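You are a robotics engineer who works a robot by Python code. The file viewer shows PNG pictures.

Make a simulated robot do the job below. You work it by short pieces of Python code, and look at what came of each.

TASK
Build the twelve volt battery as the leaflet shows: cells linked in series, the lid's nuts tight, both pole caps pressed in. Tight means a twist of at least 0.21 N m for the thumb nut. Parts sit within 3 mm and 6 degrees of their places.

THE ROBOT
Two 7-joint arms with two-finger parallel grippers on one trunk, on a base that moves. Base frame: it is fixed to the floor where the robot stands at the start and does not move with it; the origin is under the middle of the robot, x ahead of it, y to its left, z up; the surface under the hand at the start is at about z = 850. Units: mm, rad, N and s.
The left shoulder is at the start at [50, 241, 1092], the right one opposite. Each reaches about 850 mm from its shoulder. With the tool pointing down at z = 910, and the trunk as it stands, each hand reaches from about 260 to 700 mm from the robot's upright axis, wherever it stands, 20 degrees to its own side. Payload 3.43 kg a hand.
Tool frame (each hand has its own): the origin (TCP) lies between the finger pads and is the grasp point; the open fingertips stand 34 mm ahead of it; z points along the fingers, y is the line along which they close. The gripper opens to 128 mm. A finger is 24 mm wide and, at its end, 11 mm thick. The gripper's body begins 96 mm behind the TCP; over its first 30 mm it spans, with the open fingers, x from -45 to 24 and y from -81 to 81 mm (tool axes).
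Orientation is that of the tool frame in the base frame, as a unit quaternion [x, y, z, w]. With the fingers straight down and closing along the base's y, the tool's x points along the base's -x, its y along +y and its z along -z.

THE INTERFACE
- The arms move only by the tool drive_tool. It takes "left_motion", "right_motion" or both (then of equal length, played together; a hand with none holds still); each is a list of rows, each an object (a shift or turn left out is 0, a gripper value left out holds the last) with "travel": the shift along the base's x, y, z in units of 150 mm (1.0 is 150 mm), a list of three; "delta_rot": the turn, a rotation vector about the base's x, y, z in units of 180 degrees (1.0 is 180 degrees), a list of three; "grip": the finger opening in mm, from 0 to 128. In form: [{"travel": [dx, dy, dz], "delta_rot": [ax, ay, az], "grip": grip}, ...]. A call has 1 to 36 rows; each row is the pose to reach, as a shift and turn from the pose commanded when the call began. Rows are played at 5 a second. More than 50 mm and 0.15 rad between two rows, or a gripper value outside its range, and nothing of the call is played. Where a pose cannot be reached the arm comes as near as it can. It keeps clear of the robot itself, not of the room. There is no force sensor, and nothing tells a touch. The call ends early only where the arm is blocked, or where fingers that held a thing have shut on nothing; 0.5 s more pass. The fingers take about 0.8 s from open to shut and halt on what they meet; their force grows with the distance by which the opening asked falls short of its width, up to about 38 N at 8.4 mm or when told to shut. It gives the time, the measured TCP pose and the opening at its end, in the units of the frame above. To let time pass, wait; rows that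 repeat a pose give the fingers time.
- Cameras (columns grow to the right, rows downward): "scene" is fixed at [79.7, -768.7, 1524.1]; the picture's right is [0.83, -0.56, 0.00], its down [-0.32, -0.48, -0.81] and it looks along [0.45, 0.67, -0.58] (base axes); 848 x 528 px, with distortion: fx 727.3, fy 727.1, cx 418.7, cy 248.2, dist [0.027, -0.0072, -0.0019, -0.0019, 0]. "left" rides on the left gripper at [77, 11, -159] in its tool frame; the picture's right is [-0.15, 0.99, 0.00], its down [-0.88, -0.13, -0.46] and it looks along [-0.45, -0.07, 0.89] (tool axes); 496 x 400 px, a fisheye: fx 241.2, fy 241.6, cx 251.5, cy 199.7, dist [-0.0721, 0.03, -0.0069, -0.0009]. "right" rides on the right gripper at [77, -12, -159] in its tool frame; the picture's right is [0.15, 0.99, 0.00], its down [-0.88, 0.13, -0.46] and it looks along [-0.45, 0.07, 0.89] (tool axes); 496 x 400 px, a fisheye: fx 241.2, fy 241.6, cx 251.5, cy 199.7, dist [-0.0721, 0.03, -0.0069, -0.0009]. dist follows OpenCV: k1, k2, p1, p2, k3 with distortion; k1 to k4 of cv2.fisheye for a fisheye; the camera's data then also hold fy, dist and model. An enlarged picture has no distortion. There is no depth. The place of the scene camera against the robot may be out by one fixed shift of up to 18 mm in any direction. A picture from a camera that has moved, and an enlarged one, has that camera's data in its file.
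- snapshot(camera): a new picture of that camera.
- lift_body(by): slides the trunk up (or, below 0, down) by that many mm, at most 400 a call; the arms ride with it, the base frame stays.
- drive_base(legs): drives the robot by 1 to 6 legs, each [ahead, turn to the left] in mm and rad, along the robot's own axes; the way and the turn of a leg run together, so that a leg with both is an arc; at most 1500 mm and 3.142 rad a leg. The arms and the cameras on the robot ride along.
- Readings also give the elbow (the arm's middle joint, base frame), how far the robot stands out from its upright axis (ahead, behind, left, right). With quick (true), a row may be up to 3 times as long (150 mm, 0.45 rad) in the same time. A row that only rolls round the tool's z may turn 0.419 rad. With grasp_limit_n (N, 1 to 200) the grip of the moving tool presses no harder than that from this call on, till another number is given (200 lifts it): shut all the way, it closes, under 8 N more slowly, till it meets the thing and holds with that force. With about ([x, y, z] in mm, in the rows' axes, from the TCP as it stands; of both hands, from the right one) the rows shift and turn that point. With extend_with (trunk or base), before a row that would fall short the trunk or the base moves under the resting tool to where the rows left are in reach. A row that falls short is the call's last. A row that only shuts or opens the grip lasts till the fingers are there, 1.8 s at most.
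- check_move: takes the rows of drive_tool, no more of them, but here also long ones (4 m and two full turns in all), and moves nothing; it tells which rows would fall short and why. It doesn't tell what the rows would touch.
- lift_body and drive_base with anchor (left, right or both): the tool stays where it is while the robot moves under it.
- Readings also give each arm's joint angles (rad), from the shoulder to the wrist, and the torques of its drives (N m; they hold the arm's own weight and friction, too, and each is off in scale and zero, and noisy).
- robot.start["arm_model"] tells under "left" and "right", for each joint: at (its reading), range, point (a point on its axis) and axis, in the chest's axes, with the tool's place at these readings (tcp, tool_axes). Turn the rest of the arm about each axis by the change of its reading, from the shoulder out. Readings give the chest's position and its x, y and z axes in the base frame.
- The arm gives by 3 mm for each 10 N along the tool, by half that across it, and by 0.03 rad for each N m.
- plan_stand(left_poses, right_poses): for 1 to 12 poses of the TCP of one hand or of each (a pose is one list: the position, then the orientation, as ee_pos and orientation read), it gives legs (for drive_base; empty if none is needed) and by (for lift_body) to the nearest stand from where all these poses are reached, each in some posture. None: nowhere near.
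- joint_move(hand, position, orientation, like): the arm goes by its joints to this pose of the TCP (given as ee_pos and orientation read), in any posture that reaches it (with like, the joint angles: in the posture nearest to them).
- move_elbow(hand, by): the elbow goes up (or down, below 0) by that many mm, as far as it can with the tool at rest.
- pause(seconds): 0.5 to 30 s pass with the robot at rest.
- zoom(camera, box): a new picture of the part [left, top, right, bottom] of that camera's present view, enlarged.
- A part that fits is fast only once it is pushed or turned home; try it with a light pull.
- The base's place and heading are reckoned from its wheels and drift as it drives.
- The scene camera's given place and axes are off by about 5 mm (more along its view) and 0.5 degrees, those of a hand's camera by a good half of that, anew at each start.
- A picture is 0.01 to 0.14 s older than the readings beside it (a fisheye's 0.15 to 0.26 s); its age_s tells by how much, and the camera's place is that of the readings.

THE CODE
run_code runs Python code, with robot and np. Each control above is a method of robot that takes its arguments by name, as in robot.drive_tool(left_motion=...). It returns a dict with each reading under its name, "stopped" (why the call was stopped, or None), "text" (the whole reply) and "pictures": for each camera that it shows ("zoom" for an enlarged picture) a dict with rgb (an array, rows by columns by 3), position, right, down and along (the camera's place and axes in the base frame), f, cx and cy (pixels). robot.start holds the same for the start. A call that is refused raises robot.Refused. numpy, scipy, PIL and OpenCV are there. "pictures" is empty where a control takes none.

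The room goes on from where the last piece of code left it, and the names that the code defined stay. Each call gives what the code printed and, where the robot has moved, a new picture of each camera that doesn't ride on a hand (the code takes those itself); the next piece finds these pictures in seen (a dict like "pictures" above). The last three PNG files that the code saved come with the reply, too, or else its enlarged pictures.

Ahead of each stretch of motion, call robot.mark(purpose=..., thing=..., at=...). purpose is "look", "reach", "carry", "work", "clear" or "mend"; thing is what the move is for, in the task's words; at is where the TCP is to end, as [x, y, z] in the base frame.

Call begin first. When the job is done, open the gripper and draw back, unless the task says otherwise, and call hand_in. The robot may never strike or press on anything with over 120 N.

Request:
begin()

```text
The code runs in /workdir/runs/start0.
clock: 0.0
left_ee_pos: [306.0, 4.9, 1207.9]
left_orientation: [-0.001, 1.0, 0.0, 0.0]
left_gripper_width: 128.0
left_joint angles: [2.307, 0.159, -1.281, 1.391, -0.848, 2.011, -1.625]
left_joint torques: [5.97, 4.44, 3.95, -3.7, -0.1, -0.08, -0.11]
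left_elbow: [275.0, 267.7, 1302.9]
right_ee_pos: [452.8, -344.7, 1000.6]
right_orientation: [0.0, 1.0, 0.0, 0.0]
right_gripper_width: 127.9
right_joint angles: [1.614, 1.023, -1.164, 1.667, -1.501, 2.011, -2.477]
right_joint torques: [10.58, -0.28, 5.14, -0.14, 0.0, 0.09, 0.01]
right_elbow: [226.4, -495.5, 1106.6]
trunk travel left (down, up): [-263.0, 138.0]
robot x, y, heading: [2.4, -0.4, 0.004]
stands out: [500.0, 280.0, 337.0, 565.0]
chest position: [-0.3, -0.2, 1091.6]
chest axes: [[1.0, 0.0, 0.0], [0.0, 1.0, 0.0], [0.0, 0.0, 1.0]]
at 0 s; pictures: scene
```

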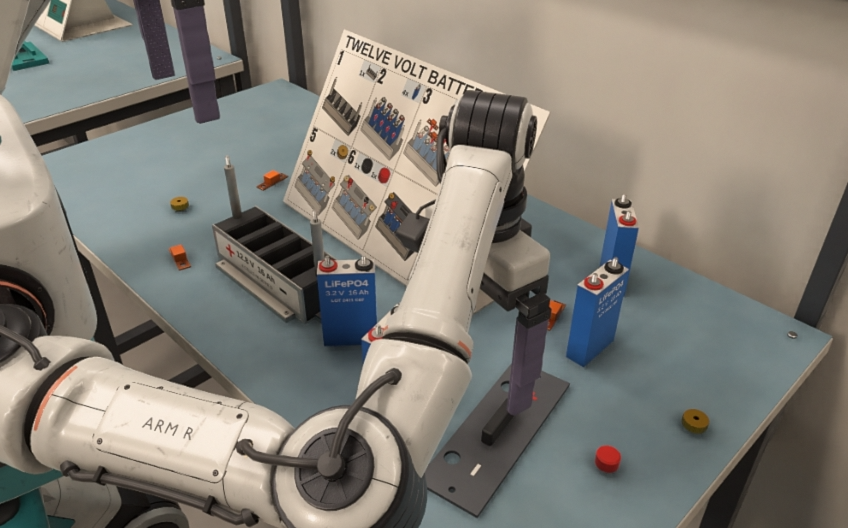

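```python
from PIL import Image
import cv2, json
print(robot.start.keys())
for k,v in robot.start.items():
    if k not in ('pictures',): print(k, v)
def save(p,name,scale=1):
    im=Image.fromarray(np.asarray(p['rgb']).astype(np.uint8))
    if scale!=1: im=im.resize((int(im.width*scale),int(im.height*scale)),Image.LANCZOS)
    im.save(name)
L0=robot.snapshot(camera='left')['pictures']['left']
R0=robot.snapshot(camera='right')['pictures']['right']
S0=robot.snapshot(camera='scene')['pictures']['scene']
for p in (L0,R0,S0): print({k:v for k,v in p.items() if k!='rgb'})
save(L0,'l.png',2);save(R0,'r.png',2);save(S0,'s.png',2)
```

```text
dict_keys(['stopped', 'text', 'clock', 'left_ee_pos', 'left_orientation', 'left_gripper_width', 'left_joint angles', 'left_joint torques', 'left_elbow', 'right_ee_pos', 'right_orientation', 'right_gripper_width', 'right_joint angles', 'right_joint torques', 'right_elbow', 'trunk travel left (down, up)', 'robot x, y, heading', 'stands out', 'chest position', 'chest axes', 'pictures', 'arm_model'])
stopped None
text clock: 0.0
left_ee_pos: [306.0, 4.9, 1207.9]
left_orientation: [-0.001, 1.0, 0.0, 0.0]
left_gripper_width: 128.0
left_joint angles: [2.307, 0.159, -1.281, 1.391, -0.848, 2.011, -1.625]
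left_joint torques: [5.97, 4.44, 3.95, -3.7, -0.1, -0.08, -0.11]
left_elbow: [275.0, 267.7, 1302.9]
right_ee_pos: [452.8, -344.7, 1000.6]
right_orientation: [0.0, 1.0, 0.0, 0.0]
right_gripper_width: 127.9
right_joint angles: [1.614, 1.023, -1.164, 1.667, -1.501, 2.011, -2.477]
right_joint torques: [10.58, -0.28, 5.14, -0.14, 0.0, 0.09, 0.01]
right_elbow: [226.4, -495.5, 1106.6]
trunk travel left (down, up): [-263.0, 138.0]
robot x, y, heading: [2.4, -0.4, 0.004]
stands out: [500.0, 280.0, 337.0, 565.0]
chest position: [-0.3, -0.2, 1091.6]
chest axes: [[1.0, 0.0, 0.0], [0.0, 1.0, 0.0], [0.0, 0.0, 1.0]]
clock 0.0
left_ee_pos [306.0, 4.9, 1207.9]
left_orientation [-0.001, 1.0, 0.0, 0.0]
left_gripper_width 128.0
left_joint angles [2.307, 0.159, -1.281, 1.391, -0.848, 2.011, -1.625]
left_joint torques [5.97, 4.44, 3.95, -3.7, -0.1, -0.08, -0.11]
left_elbow [275.0, 267.7, 1302.9]
right_ee_pos [452.8, -344.7, 1000.6]
right_orientation [0.0, 1.0, 0.0, 0.0]
right_gripper_width 127.9
right_joint angles [1.614, 1.023, -1.164, 1.667, -1.501, 2.011, -2.477]
right_joint torques [10.58, -0.28, 5.14, -0.14, 0.0, 0.09, 0.01]
right_elbow [226.4, -495.5, 1106.6]
trunk travel left (down, up) [-263.0, 138.0]
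robot x, y, heading [2.4, -0.4, 0.004]
stands out [500.0, 280.0, 337.0, 565.0]
chest position [-0.3, -0.2, 1091.6]
chest axes [[1.0, 0.0, 0.0], [0.0, 1.0, 0.0], [0.0, 0.0, 1.0]]
arm_model {'left': {'at': [2.30802, 0.15795, -1.2809, 1.39155, -0.84875, 2.00992, -1.6256], 'range': [[-1.15192, 2.96706], [-0.40143, 2.56563], [-2.56563, 2.56563], [0.03491, 2.51327], [-2.86234, 2.86234], [-2.00713, 2.00713], [-3.00197, 3.00197]], 'point': [[50.0, 176.8, 0.0], [50.0, 241.2, 0.0], [118.0, 255.8, 61.7], [275.0, 271.0, 212.0], [294.6, 190.8, 264.9], [305.1, 6.5, 351.9], [305.0, 6.5, 296.9]], 'axis': [[0.0, -1.0, 0.0], [-0.6722, 0.0, 0.7404], [-0.7312, -0.1573, -0.6638], [0.6774, -0.2823, -0.6792], [-0.0511, 0.9031, -0.4263], [0.9984, 0.0562, -0.0006], [0.0005, 0.0013, 1.0]], 'slides': [False, False, False, False, False, False, False], 'tcp': [304.9, 6.2, 115.9], 'tool_axes': [[-1.0, -0.0015, 0.0005], [-0.0015, 1.0, -0.0013], [-0.0005, -0.0013, -1.0]]}, 'right': {'at': [1.61391, 1.02206, -1.16361, 1.66644, -1.50029, 2.00992, -2.4768], 'range': [[-1.15192, 2.96706], [-0.40143, 2.56563], [-2.56563, 2.56563], [0.03491, 2.51327], [-2.86234, 2.86234], [-2.00713, 2.00713], [-3.00197, 3.00197]], 'point': [[50.0, -176.7, 0.0], [50.0, -241.1, 0.0], [98.5, -320.5, 2.1], [226.8, -496.1, 15.6], [307.1, -458.5, 57.7], [452.4, -344.7, 144.4], [452.4, -344.6, 89.4]], 'axis': [[0.0, -1.0, 0.0], [0.0431, 0.0, -0.9991], [0.5211, -0.8532, 0.0225], [-0.3772, -0.2066, 0.9028], [0.7124, 0.5583, 0.4253], [-0.617, 0.787, 0.0004], [-0.0001, 0.0004, -1.0]], 'slides': [False, False, False, False, False, False, False], 'tcp': [452.4, -344.6, -91.6], 'tool_axes': [[-1.0, -0.0001, 0.0001], [-0.0001, 1.0, 0.0004], [-0.0001, 0.0004, -1.0]]}}
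{'position': array([ 228. ,   18.8, 1366.9]), 'right': array([ 0.1454,  0.9893, -0.0014]), 'down': array([ 0.8812, -0.1289,  0.455 ]), 'along': array([ 0.4499, -0.0673, -0.8905]), 'f': 241.2, 'cx': 251.5, 'cy': 199.7, 'fy': 241.6, 'dist': array([-0.0721,  0.03  , -0.0069, -0.0009]), 'model': 'fisheye', 'age_s': 0.204}
{'position': array([ 373.8, -354.2, 1159.6]), 'right': array([-1.461e-01,  9.893e-01, -8.000e-04]), 'down': array([0.8801, 0.1303, 0.4567]), 'along': array([ 0.4519,  0.066 , -0.8897]), 'f': 241.2, 'cx': 251.5, 'cy': 199.7, 'fy': 241.6, 'dist': array([-0.0721,  0.03  , -0.0069, -0.0009]), 'model': 'fisheye', 'age_s': 0.246}
{'position': array([  79.7, -768.7, 1524.1]), 'right': array([ 0.8298, -0.558 ,  0.    ]), 'down': array([-0.3247, -0.4829, -0.8132]), 'along': array([ 0.4538,  0.6748, -0.5819]), 'f': 727.3, 'cx': 418.7, 'cy': 248.2, 'fy': 727.1, 'dist': array([ 0.027 , -0.0072, -0.0019, -0.0019,  0.    ]), 'model': 'radial', 'age_s': 0.097}
at 0 s; pictures: l.png, r.png, s.png
```

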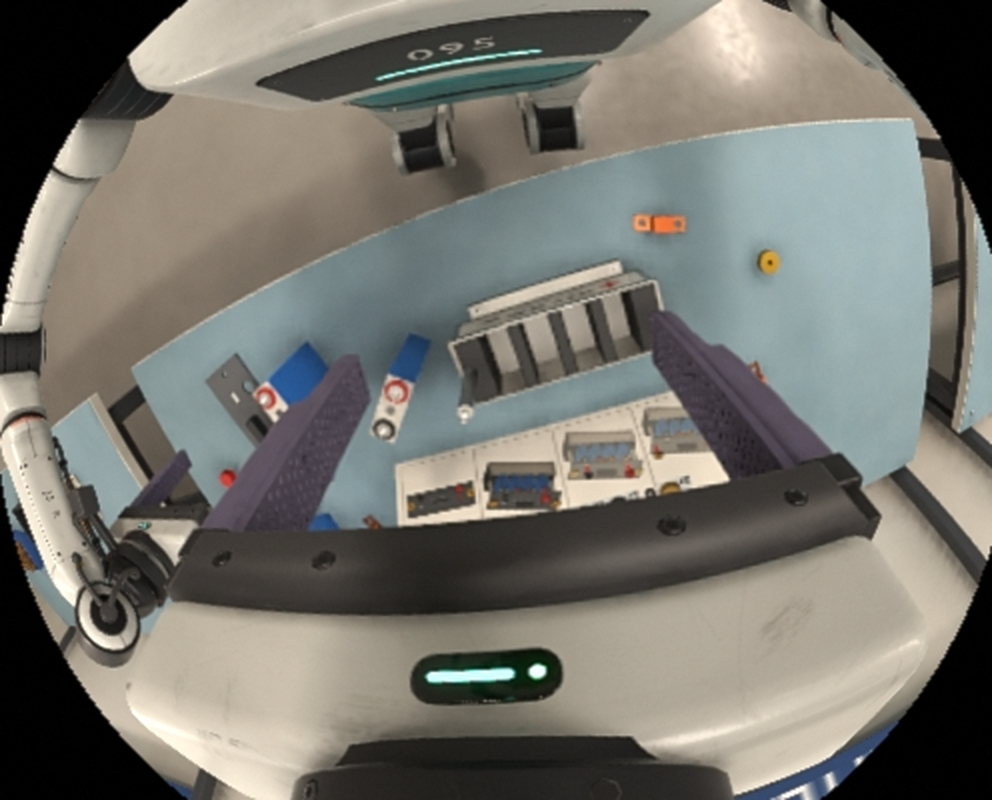

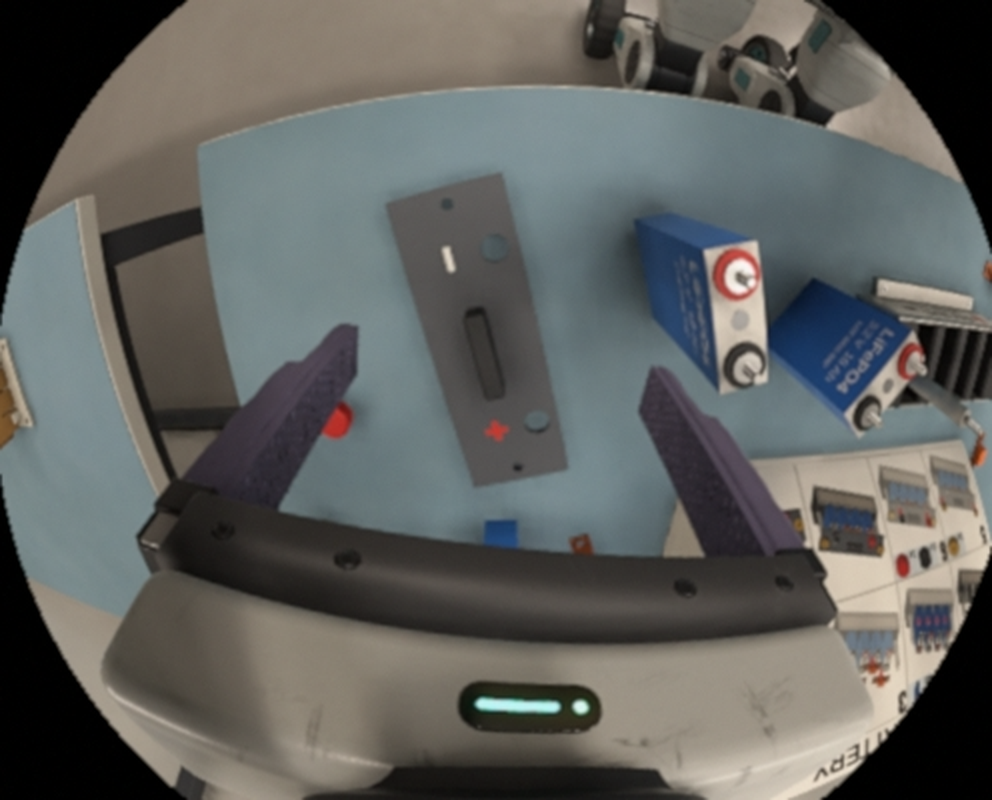

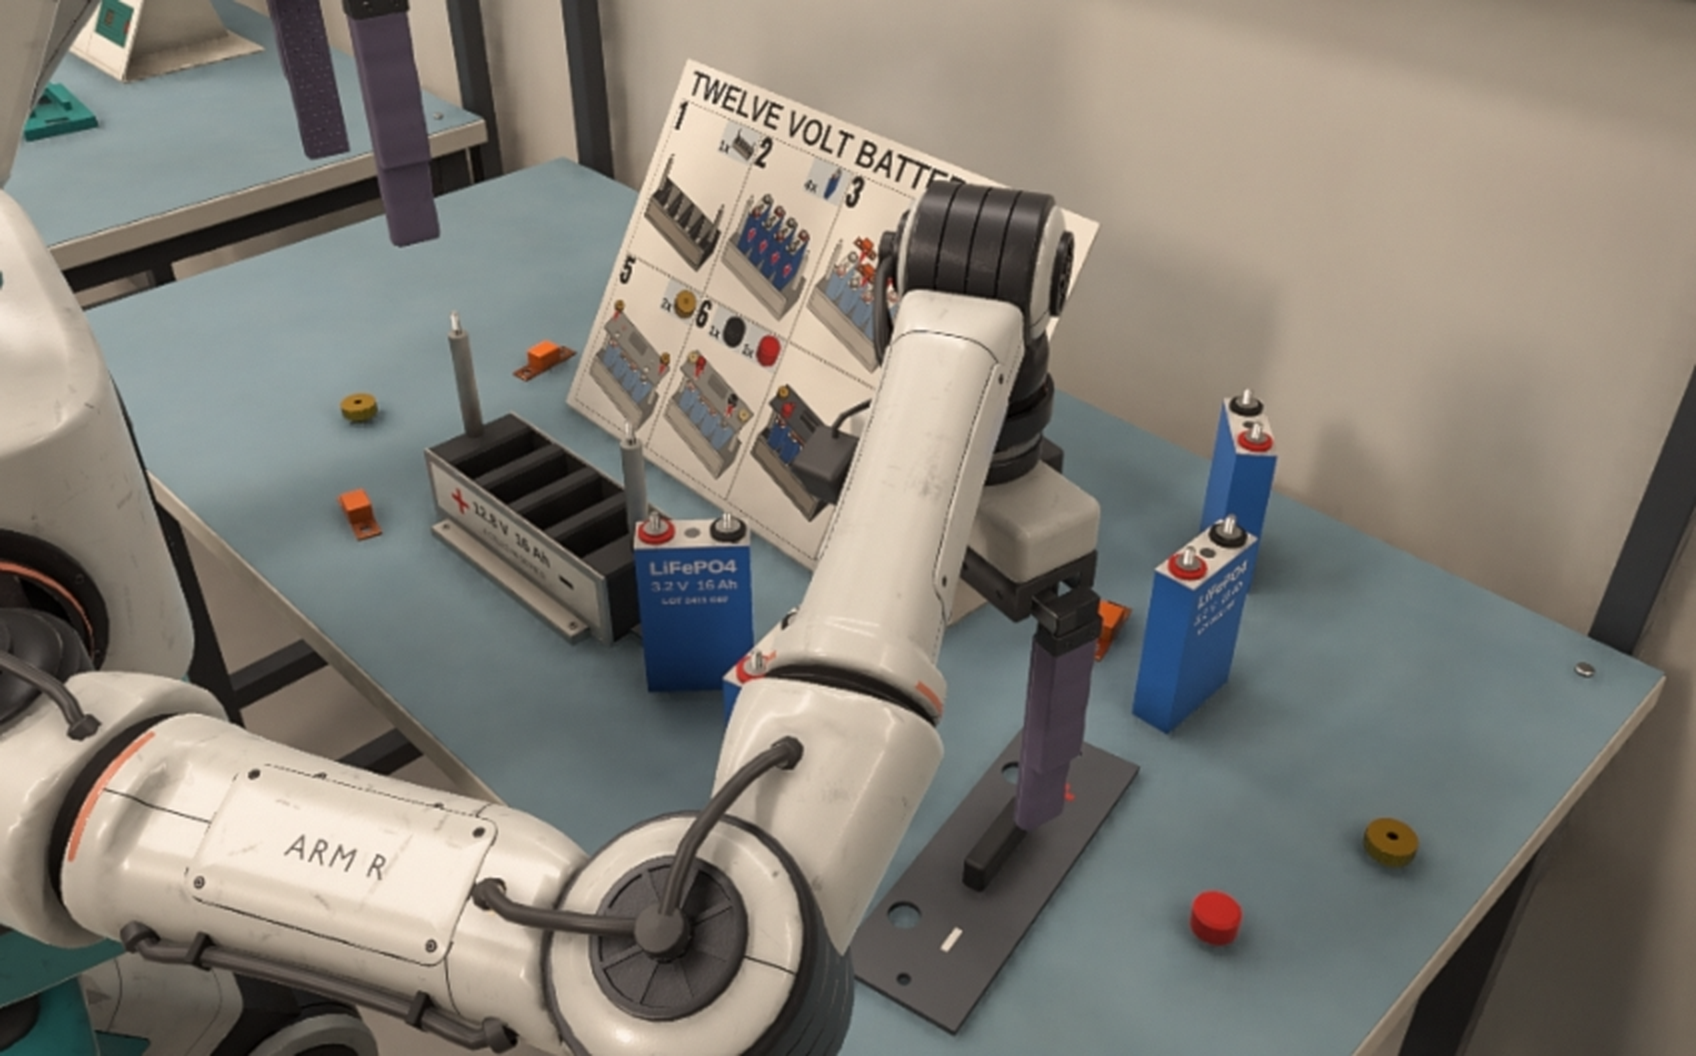

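```python
def zoom(cam,box,name=None):
    r=robot.zoom(camera=cam,box=box)
    p=r['pictures']['zoom']
    if name: save(p,name)
    return p
z1=zoom('scene',[310,40,430,170],'z1.png')
print({k:v for k,v in z1.items() if k!='rgb'}, z1['rgb'].shape)
z2=zoom('scene',[380,90,470,200],'z2.png')
z3=zoom('scene',[280,120,440,280],'z3.png')
```

```text
{'position': array([  79.7, -768.7, 1524.1]), 'right': array([ 0.8298, -0.558 ,  0.    ]), 'down': array([-0.3247, -0.4829, -0.8132]), 'along': array([ 0.4538,  0.6748, -0.5819]), 'f': 2960.4, 'cx': 621.4, 'cy': 844.3, 'age_s': 0.097} (527, 848, 3)
at 0 s; pictures: z1.png, z2.png, z3.png
```

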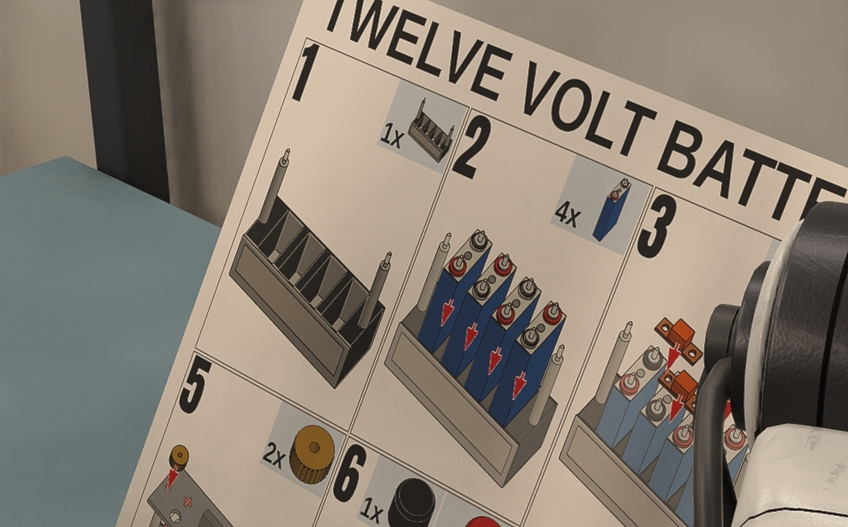

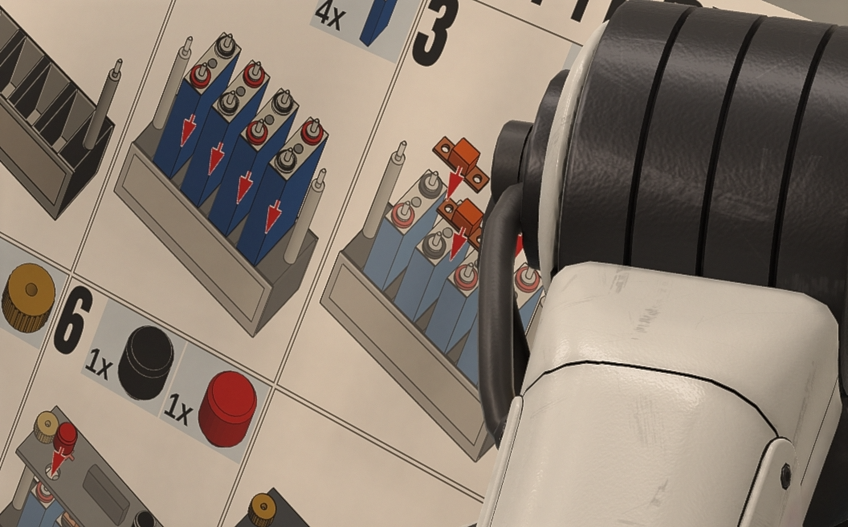

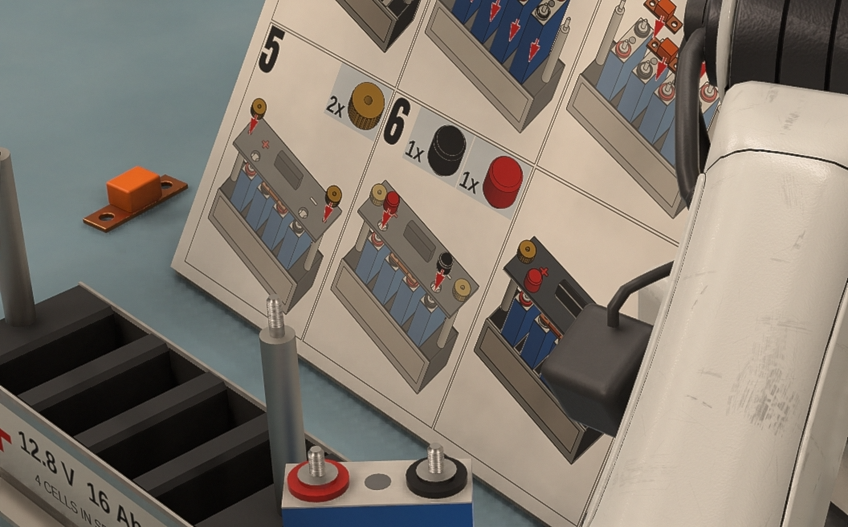

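```python
a=zoom('right',[370,220,496,400],'z1.png')
b=zoom('left',[190,190,370,270],'z2.png')
c=zoom('left',[215,115,345,220],'z3.png')
print({k:v for k,v in a.items() if k!='rgb'}, a['rgb'].shape)
```

```text
{'position': array([ 373.8, -354.2, 1159.6]), 'right': array([-1.461e-01,  9.893e-01, -8.000e-04]), 'down': array([0.8801, 0.1303, 0.4567]), 'along': array([ 0.4519,  0.066 , -0.8897]), 'f': 241.9, 'cx': -22.8, 'cy': -22.8, 'age_s': 0.246} (496, 496, 3)
at 0 s; pictures: z1.png, z2.png, z3.png
```

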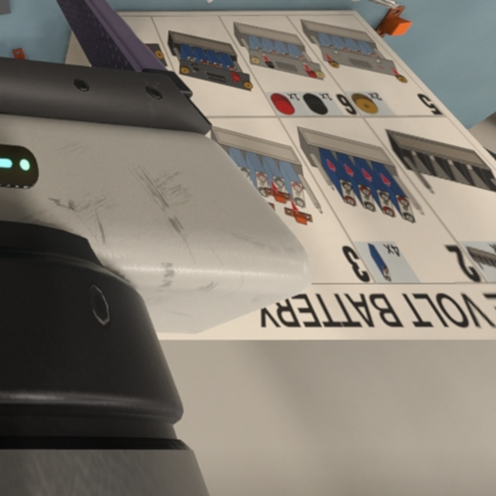

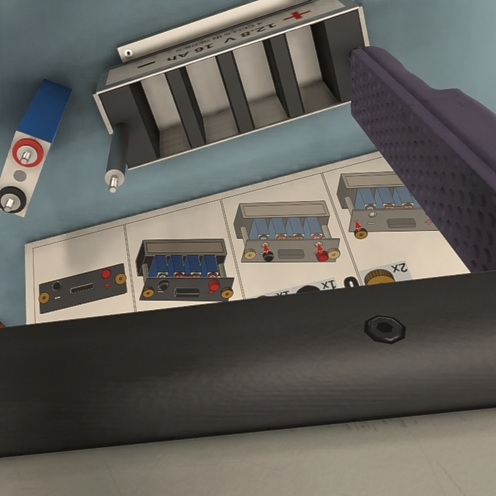

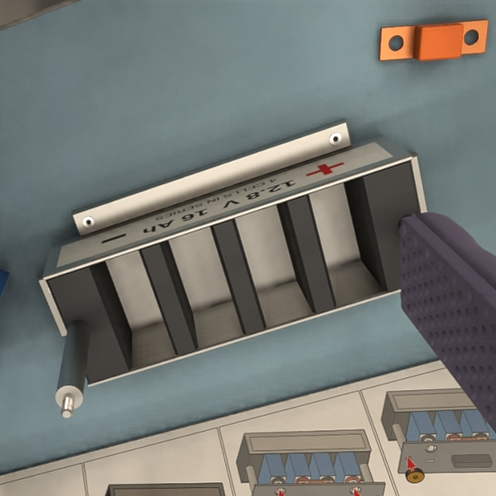

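```python
from scipy.spatial.transform import Rotation as Rot
from scipy.optimize import least_squares
def camR(p): return np.array([p['right'],p['down'],p['along']],float)
def ray(p,u,v):
    f=p['f']; fy=p.get('fy',f)
    K=np.array([[f,0,p['cx']],[0,fy,p['cy']],[0,0,1.]])
    pt=np.array([[[u,v]]],float)
    m=p.get('model')
    if m=='fisheye': x,y=cv2.fisheye.undistortPoints(pt,K,np.array(p['dist'],float))[0,0]
    elif m=='radial': x,y=cv2.undistortPoints(pt,K,np.array(p['dist'],float))[0,0]
    else: x,y=(u-p['cx'])/f,(v-p['cy'])/fy
    d=camR(p).T@np.array([x,y,1.]); return np.array(p['position'],float),d/np.linalg.norm(d)
def proj(p,X):
    X=np.atleast_2d(np.array(X,float))
    c=(X-np.array(p['position']))@camR(p).T
    f=p['f']; fy=p.get('fy',f)
    K=np.array([[f,0,p['cx']],[0,fy,p['cy']],[0,0,1.]])
    m=p.get('model')
    if m=='fisheye': uv=cv2.fisheye.projectPoints(c[None],np.zeros(3),np.zeros(3),K,np.array(p['dist'],float))[0][0]
    elif m=='radial': uv=cv2.projectPoints(c,np.zeros(3),np.zeros(3),K,np.array(p['dist'],float))[0][:,0]
    else: uv=np.c_[c[:,0]/c[:,2]*f+p['cx'],c[:,1]/c[:,2]*fy+p['cy']]
    return uv
def onz(p,u,v,z):
    o,d=ray(p,u,v); return o+d*(z-o[2])/d[2]
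def tri(*obs):
    A=np.zeros((3,3));b=np.zeros(3);rs=[]
    for p,u,v in obs:
        o,d=ray(p,u,v); M=np.eye(3)-np.outer(d,d); A+=M;b+=M@o; rs.append((o,M))
    X=np.linalg.solve(A,b)
    return X,[round(float(np.linalg.norm(M@(X-o))),2) for o,M in rs]
np.set_printoptions(precision=2,suppress=True,linewidth=160)
sA=zoom('scene',[195,145,336,233],'z1.png')
sB=zoom('scene',[205,205,346,293],'z2.png')
sC=zoom('scene',[255,245,396,355],'z3.png')
```

```text
at 0 s; pictures: z1.png, z2.png, z3.png
```

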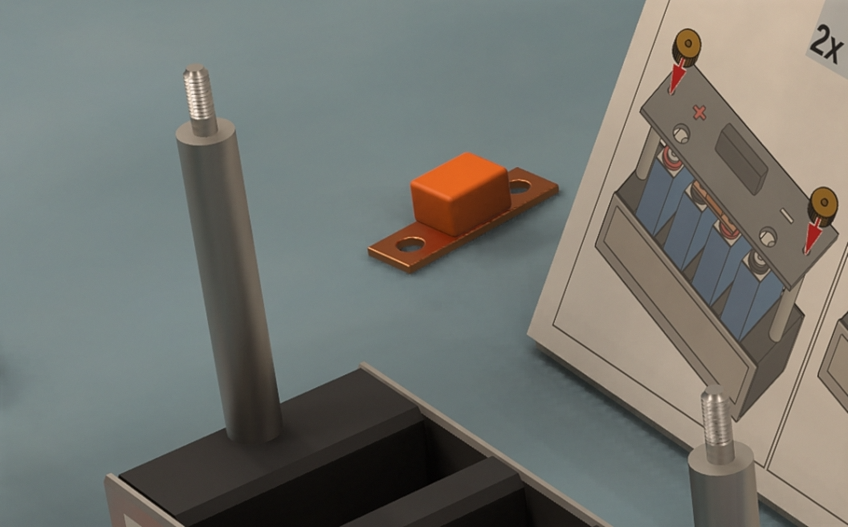

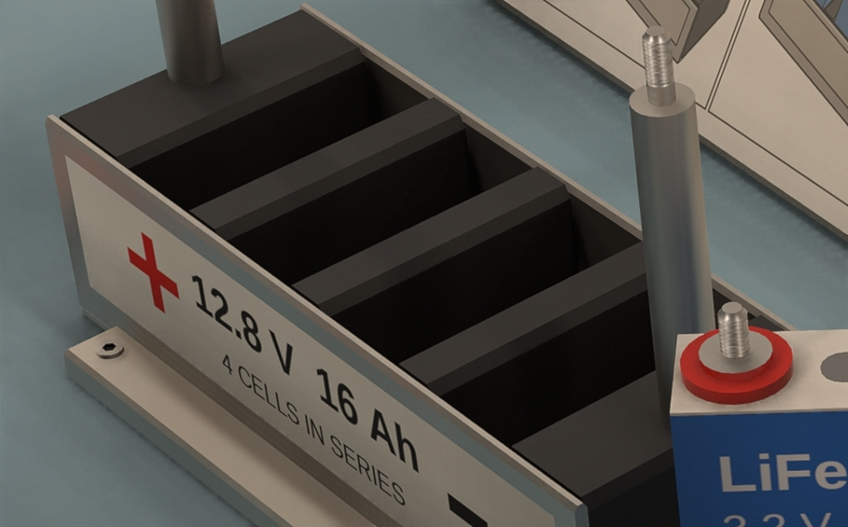

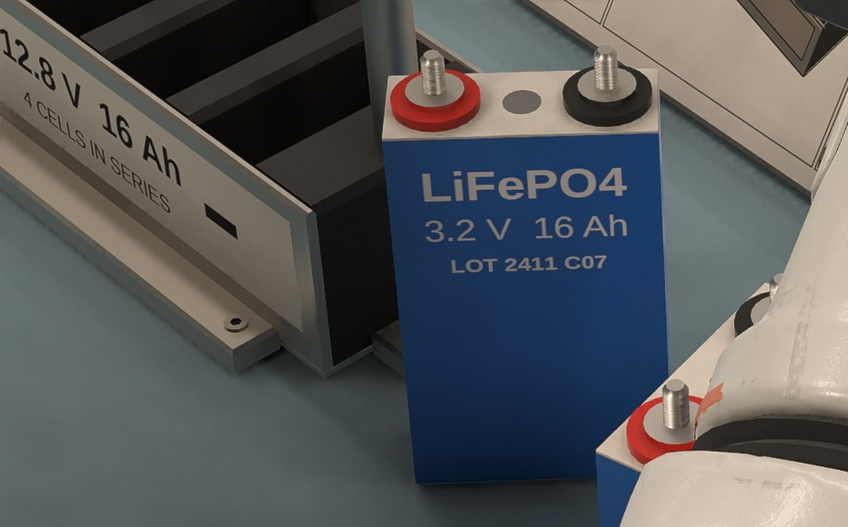

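```python
lA=zoom('left',[215,140,298,223],None); save(lA,'z1.png',2)
lB=zoom('left',[285,95,368,178],None); save(lB,'z2.png',2)
lC=zoom('left',[120,150,220,230],None); save(lC,'z3.png',2)
for p in (lA,lB,lC): print(p['f'],p['cx'],p['cy'])
```

```text
1387.0 217.4 358.2
1113.5 -156.4 590.7
987.1 625.9 294.9
at 0 s; pictures: z1.png, z2.png, z3.png
```

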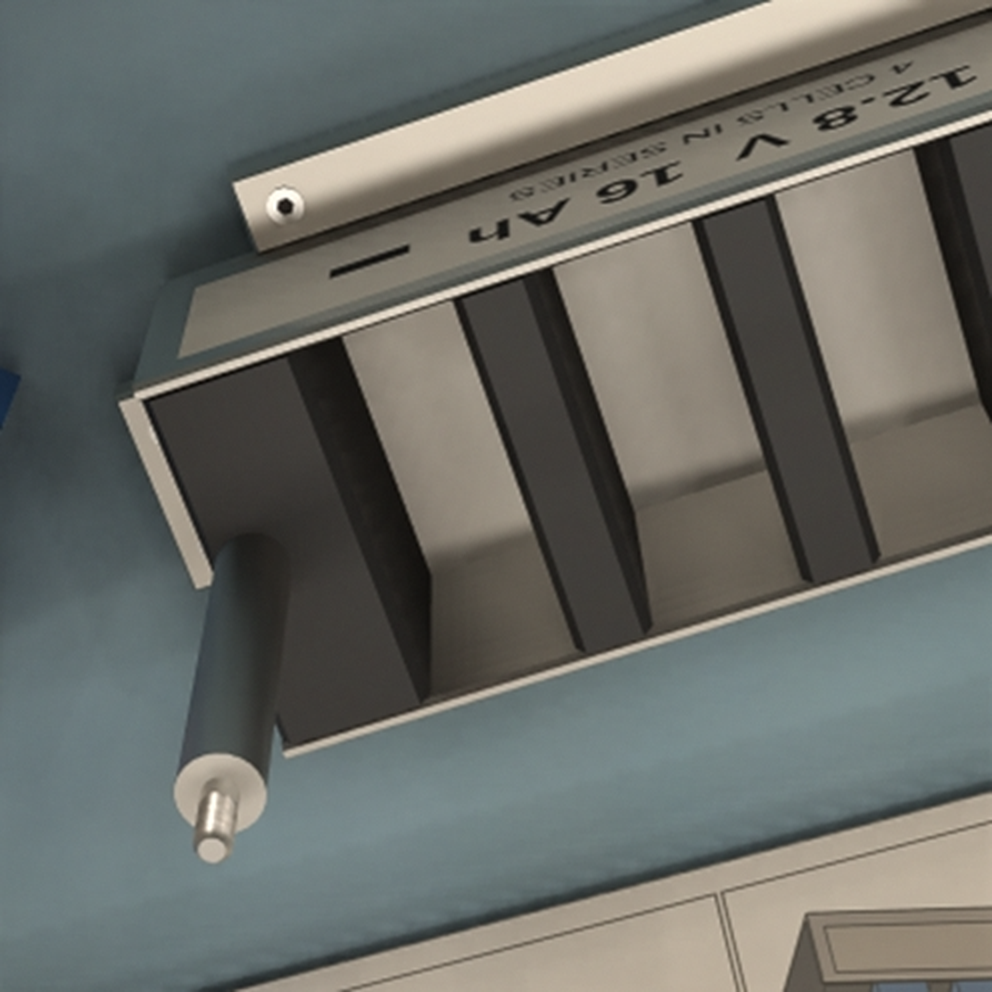

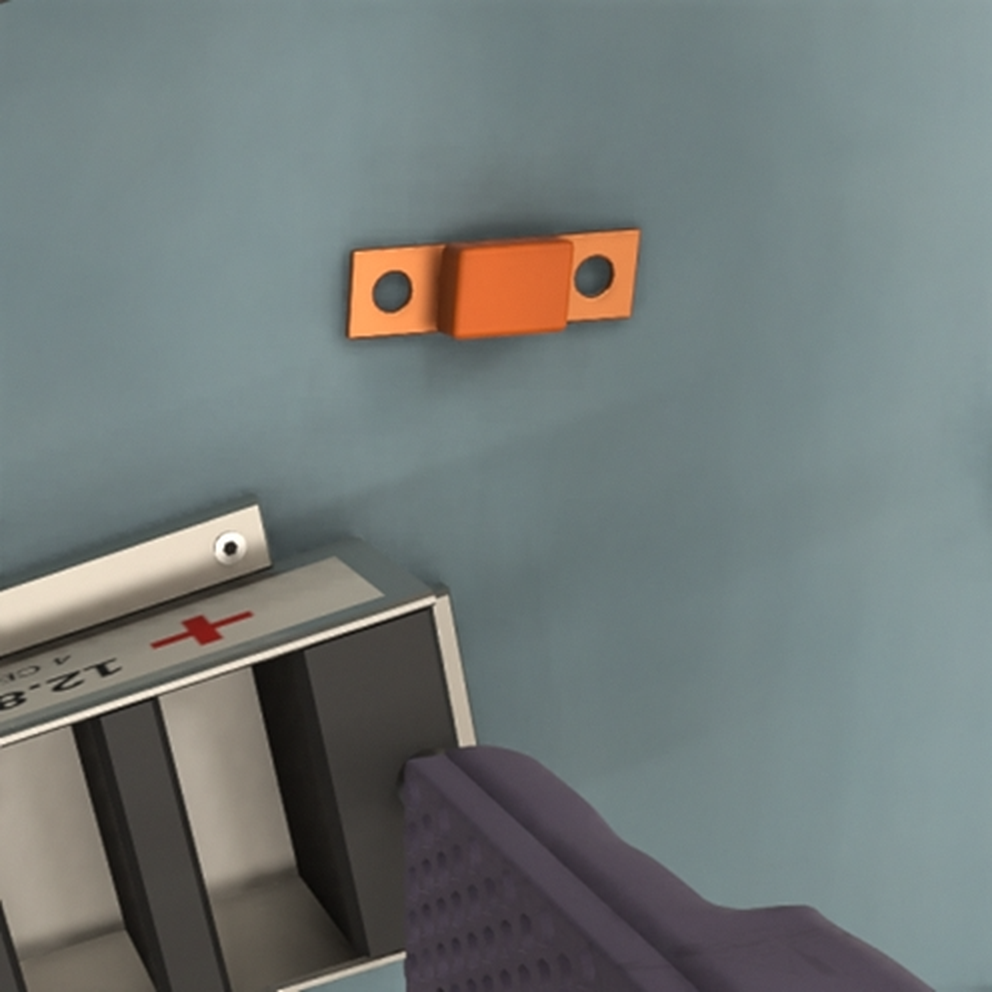

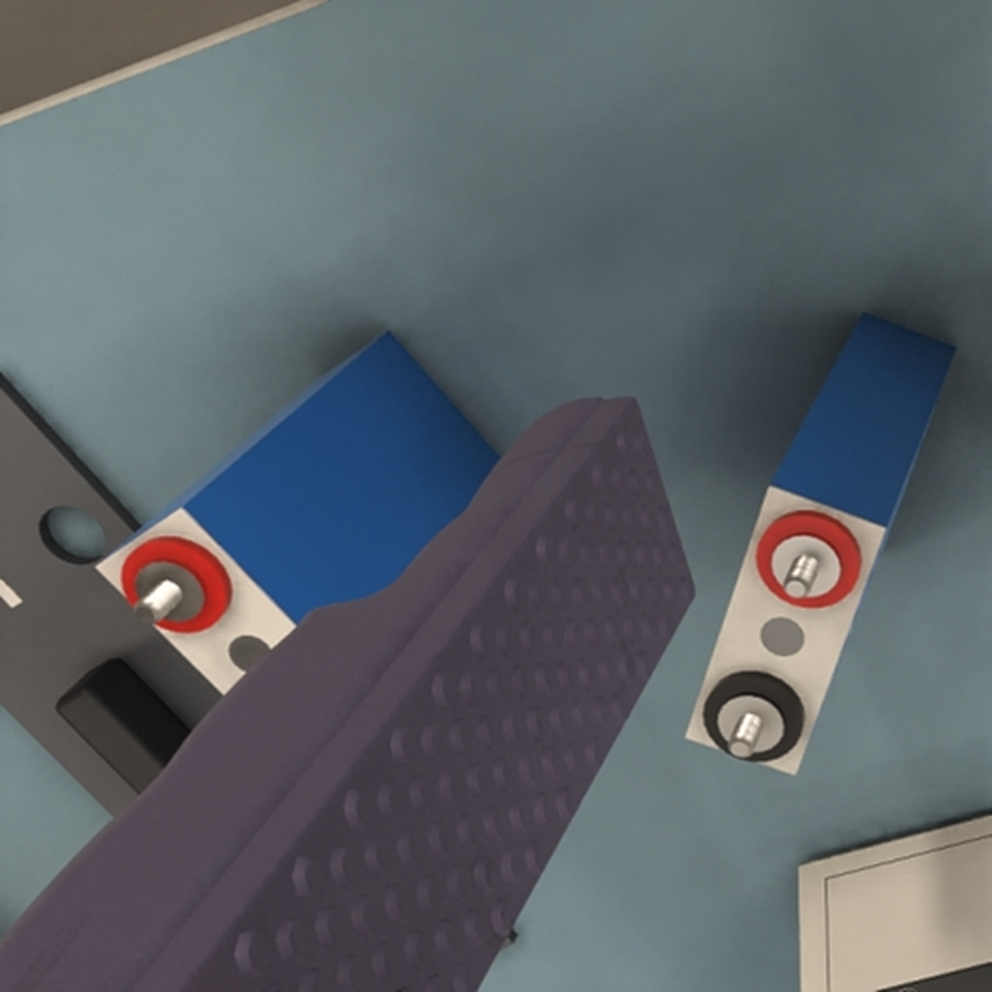

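```python
rA=zoom('right',[305,100,405,200],None); save(rA,'z1.png',2)
rB=zoom('right',[385,125,495,235],None); save(rB,'z2.png',2)
rC=zoom('right',[155,80,325,250],None); save(rC,'z3.png',2)
for p in (rA,rB,rC): print(p['f'],p['cx'],p['cy'])
```

```text
809.0 -183.3 467.5
205.6 55.0 440.7
593.6 285.6 357.4
at 0 s; pictures: z1.png, z2.png, z3.png
```

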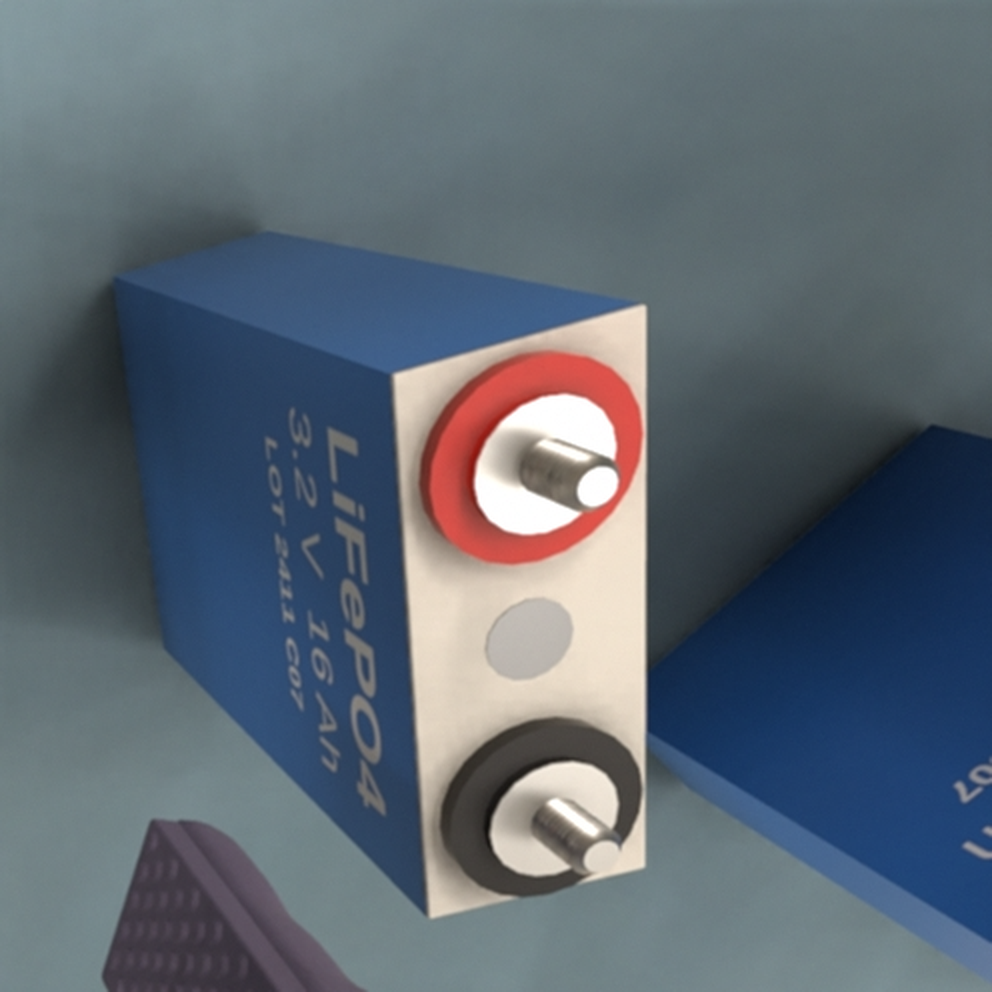

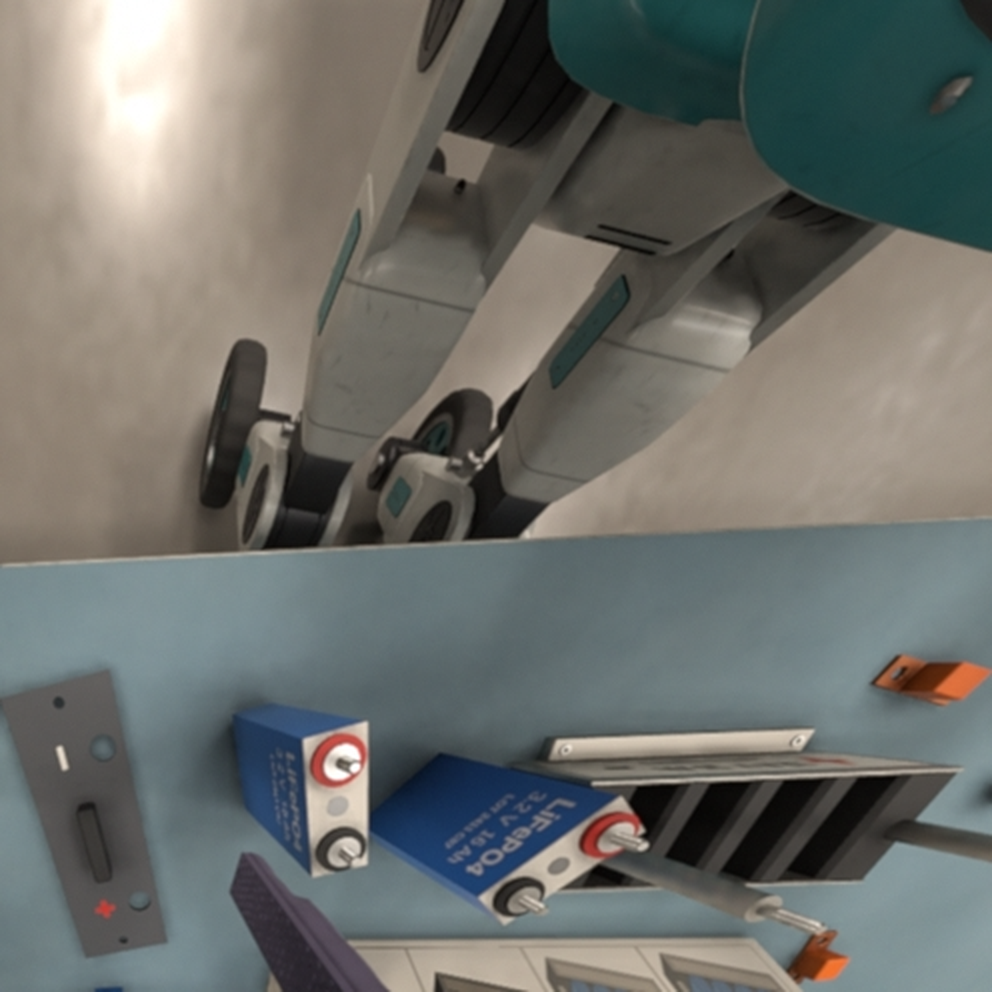

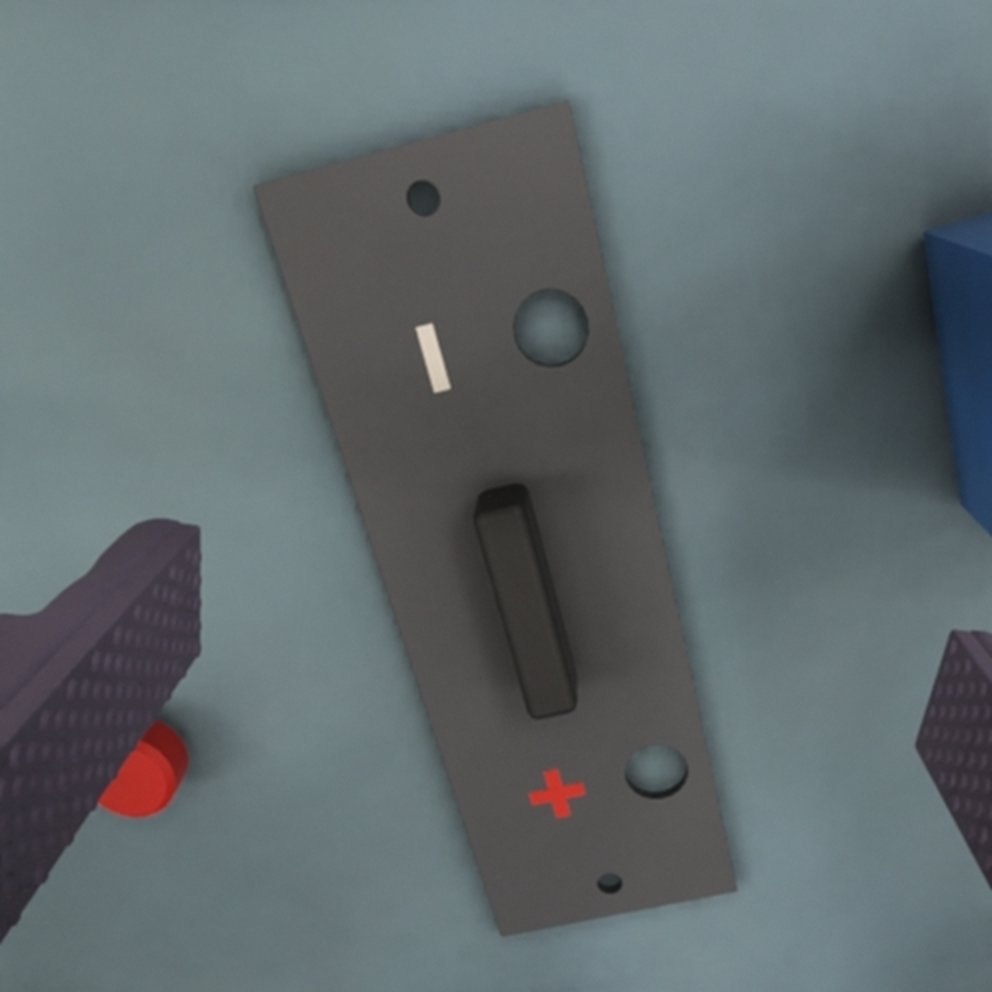

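```python
def h(p,u,v): return (p,(u+.5)/2-.5,(v+.5)/2-.5)
pts={
'A_red':[(sC,432,54),h(lC,796,588),h(rB,642,843)],
'A_blk':[(sC,606,49),h(lC,740,747),h(rB,543,908)],
'A_vent':[(sC,521.5,102),h(lC,782,636),h(rB,559,866)],
'B_red':[(sC,676,385),h(lC,143,612),h(rA,597,486)],
'postR':[(sA,714,390),h(lA,211,849),h(rB,820,927)],
'scrR':[(sC,236,322),h(lA,286,206),h(rB,566,749)],
'scrL':[(sB,110,347),h(lB,230,548),h(rB,799,741)],
'A_c1':[(sC,383,140),h(lC,768,486)],
'A_c2':[(sC,388,76),h(lC,886,528)],
'A_c3':[(sC,657,69),h(lC,795,774)],
'A_c4':[(sC,660,133),h(lC,686,738)],
'A_b1':[(sC,415,483),h(lC,864,313),h(rB,441,755)],
'B_c':[(sC,596,450),h(lC,184,507),h(rA,646,305)],
}
for k,o in pts.items():
    print(k,*tri(*o), '| SL',*tri(*o[:2]), '| LR', *(tri(*o[1:]) if len(o)>2 else ('',)))
```

```text
A_red [ 401.15 -104.26  988.69] [9.57, 3.54, 7.01] | SL [ 395.77 -103.71  994.63] [5.26, 5.26] | LR [ 406.34 -107.58  986.33] [0.83, 0.83]
A_blk [ 438.94 -127.44  988.83] [8.78, 2.5, 6.98] | SL [ 433.55 -126.09  993.95] [4.34, 4.34] | LR [ 444.08 -130.34  986.09] [0.96, 0.96]
A_vent [ 420.34 -115.91  973.34] [9.76, 2.9, 7.53] | SL [ 414.58 -115.16  978.43] [5.23, 5.23] | LR [ 425.74 -118.84  971.28] [1.63, 1.63]
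B_red [ 387.75 -246.55  987.75] [8.95, 2.51, 7.05] | SL [ 383.2  -244.76  990.93] [4.97, 4.97] | LR [ 392.45 -249.64  986.55] [1.9, 1.9]
postR [ 418.94  -40.59 1015.91] [9.89, 3.55, 7.42] | SL [ 412.36  -41.24 1023.02] [4.99, 4.99] | LR [ 424.54  -43.7  1013.06] [0.86, 0.86]
scrR [368.78 -28.69 860.93] [11.56, 5.1, 7.03] | SL [363.57 -29.83 867.38] [7.62, 7.62] | LR [374.55 -31.39 859.89] [0.93, 0.93]
scrL [339.48 126.54 861.71] [12.76, 5.85, 7.59] | SL [333.47 121.7  870.93] [8.36, 8.36] | LR [345.66 123.47 860.83] [1.36, 1.36]
A_c1 [ 378.11 -108.99  977.83] [5.93, 5.93] | SL [ 378.11 -108.99  977.83] [5.93, 5.93] | LR 
A_c2 [391.32 -86.03 978.73] [5.73, 5.73] | SL [391.32 -86.03 978.73] [5.73, 5.73] | LR 
A_c3 [ 451.21 -121.65  977.84] [4.67, 4.67] | SL [ 451.21 -121.65  977.84] [4.67, 4.67] | LR 
A_c4 [ 438.61 -144.42  976.51] [4.91, 4.91] | SL [ 438.61 -144.42  976.51] [4.91, 4.91] | LR 
A_b1 [ 384.34 -109.27  853.87] [11.94, 4.38, 8.23] | SL [ 378.63 -109.72  858.66] [7.54, 7.54] | LR [ 390.25 -111.87  854.  ] [2.27, 2.27]
B_c [ 370.65 -238.83  970.5 ] [9.49, 3.39, 6.83] | SL [ 366.26 -237.31  974.17] [5.73, 5.73] | LR [ 375.5  -241.99  969.64] [1.49, 1.49]
at 0 s; pictures: none, as the robot has not moved
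```

```python
sD=zoom('scene',[500,185,660,285],'z1.png')
sE=zoom('scene',[500,250,690,370],'z2.png')
sF=zoom('scene',[130,185,271,273],'z3.png')
```

```text
at 0 s; pictures: z1.png, z2.png, z3.png
```

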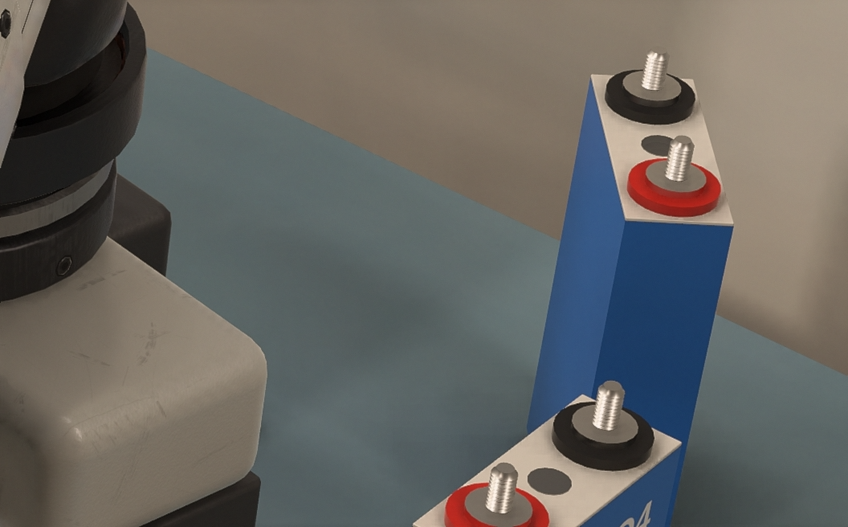

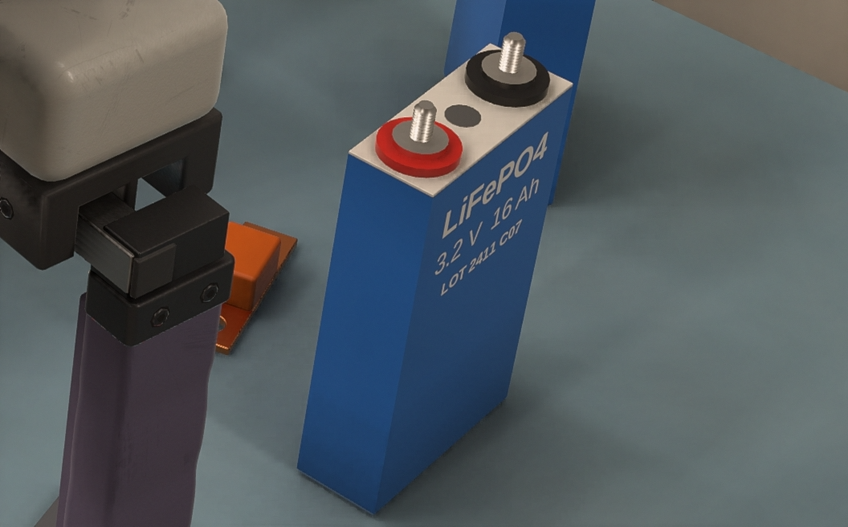

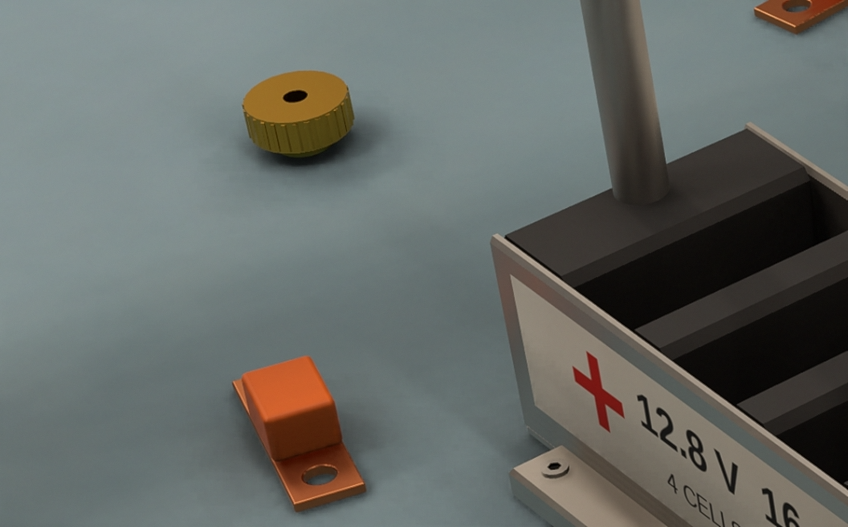

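```python
def q2R(q): return Rot.from_quat(q).as_matrix()
st=robot.start
def toolpose(r,hand): return np.array(r[hand+'_ee_pos'],float), q2R(r[hand+'_orientation'])
def zat(cam,base,X,half=41,name=None,scale=2):
    u,v=proj(base,X)[0]
    if cam=='scene':
        hw=half*848/496*1.0; hh=hw*528/848
        box=[u-hw,v-hh,u+hw,v+hh]
    else: box=[u-half,v-half,u+half,v+half]
    p=zoom(cam,[int(round(b)) for b in box])
    if name: save(p,name,scale)
    return p
def draw(p,name,P=(),segs=(),scale=2,col=(0,255,0)):
    im=np.array(Image.fromarray(np.asarray(p['rgb']).astype(np.uint8)).resize((p['rgb'].shape[1]*scale,p['rgb'].shape[0]*scale),Image.LANCZOS))
    S=lambda uv: tuple(int(round(((c+.5)*scale-.5)*16)) for c in uv)
    for X in P:
        uv=proj(p,X)[0]
        if np.all(np.abs(uv)<1e4): cv2.circle(im,S(uv),3*16,col,1,cv2.LINE_AA,4)
    for a,b in segs:
        uv=proj(p,np.linspace(a,b,12))
        if np.all(np.abs(uv)<1e4):
            for i in range(11): cv2.line(im,S(uv[i]),S(uv[i+1]),col,1,cv2.LINE_AA,4)
    Image.fromarray(im).save(name)
t,R=toolpose(st,'right')
print(R.T@(R0['position']-t), camR(R0)@R)
ft=lambda s,w=128:[t+R@np.array([x,s*w/2,34]) for x in (-12,12)]
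rF1=zat('right',R0,t+R@np.array([0,-64,15]));draw(rF1,'z1.png',ft(-1))
rF2=zat('right',R0,t+R@np.array([0,64,15]));draw(rF2,'z2.png',ft(1))
sG=zoom('scene',[450,340,591,428],'z3.png')
```

```text
[  79.    -9.5 -159. ] [[ 0.15  0.99  0.  ]
 [-0.88  0.13 -0.46]
 [-0.45  0.07  0.89]]
at 0 s; pictures: z1.png, z2.png, z3.png
```

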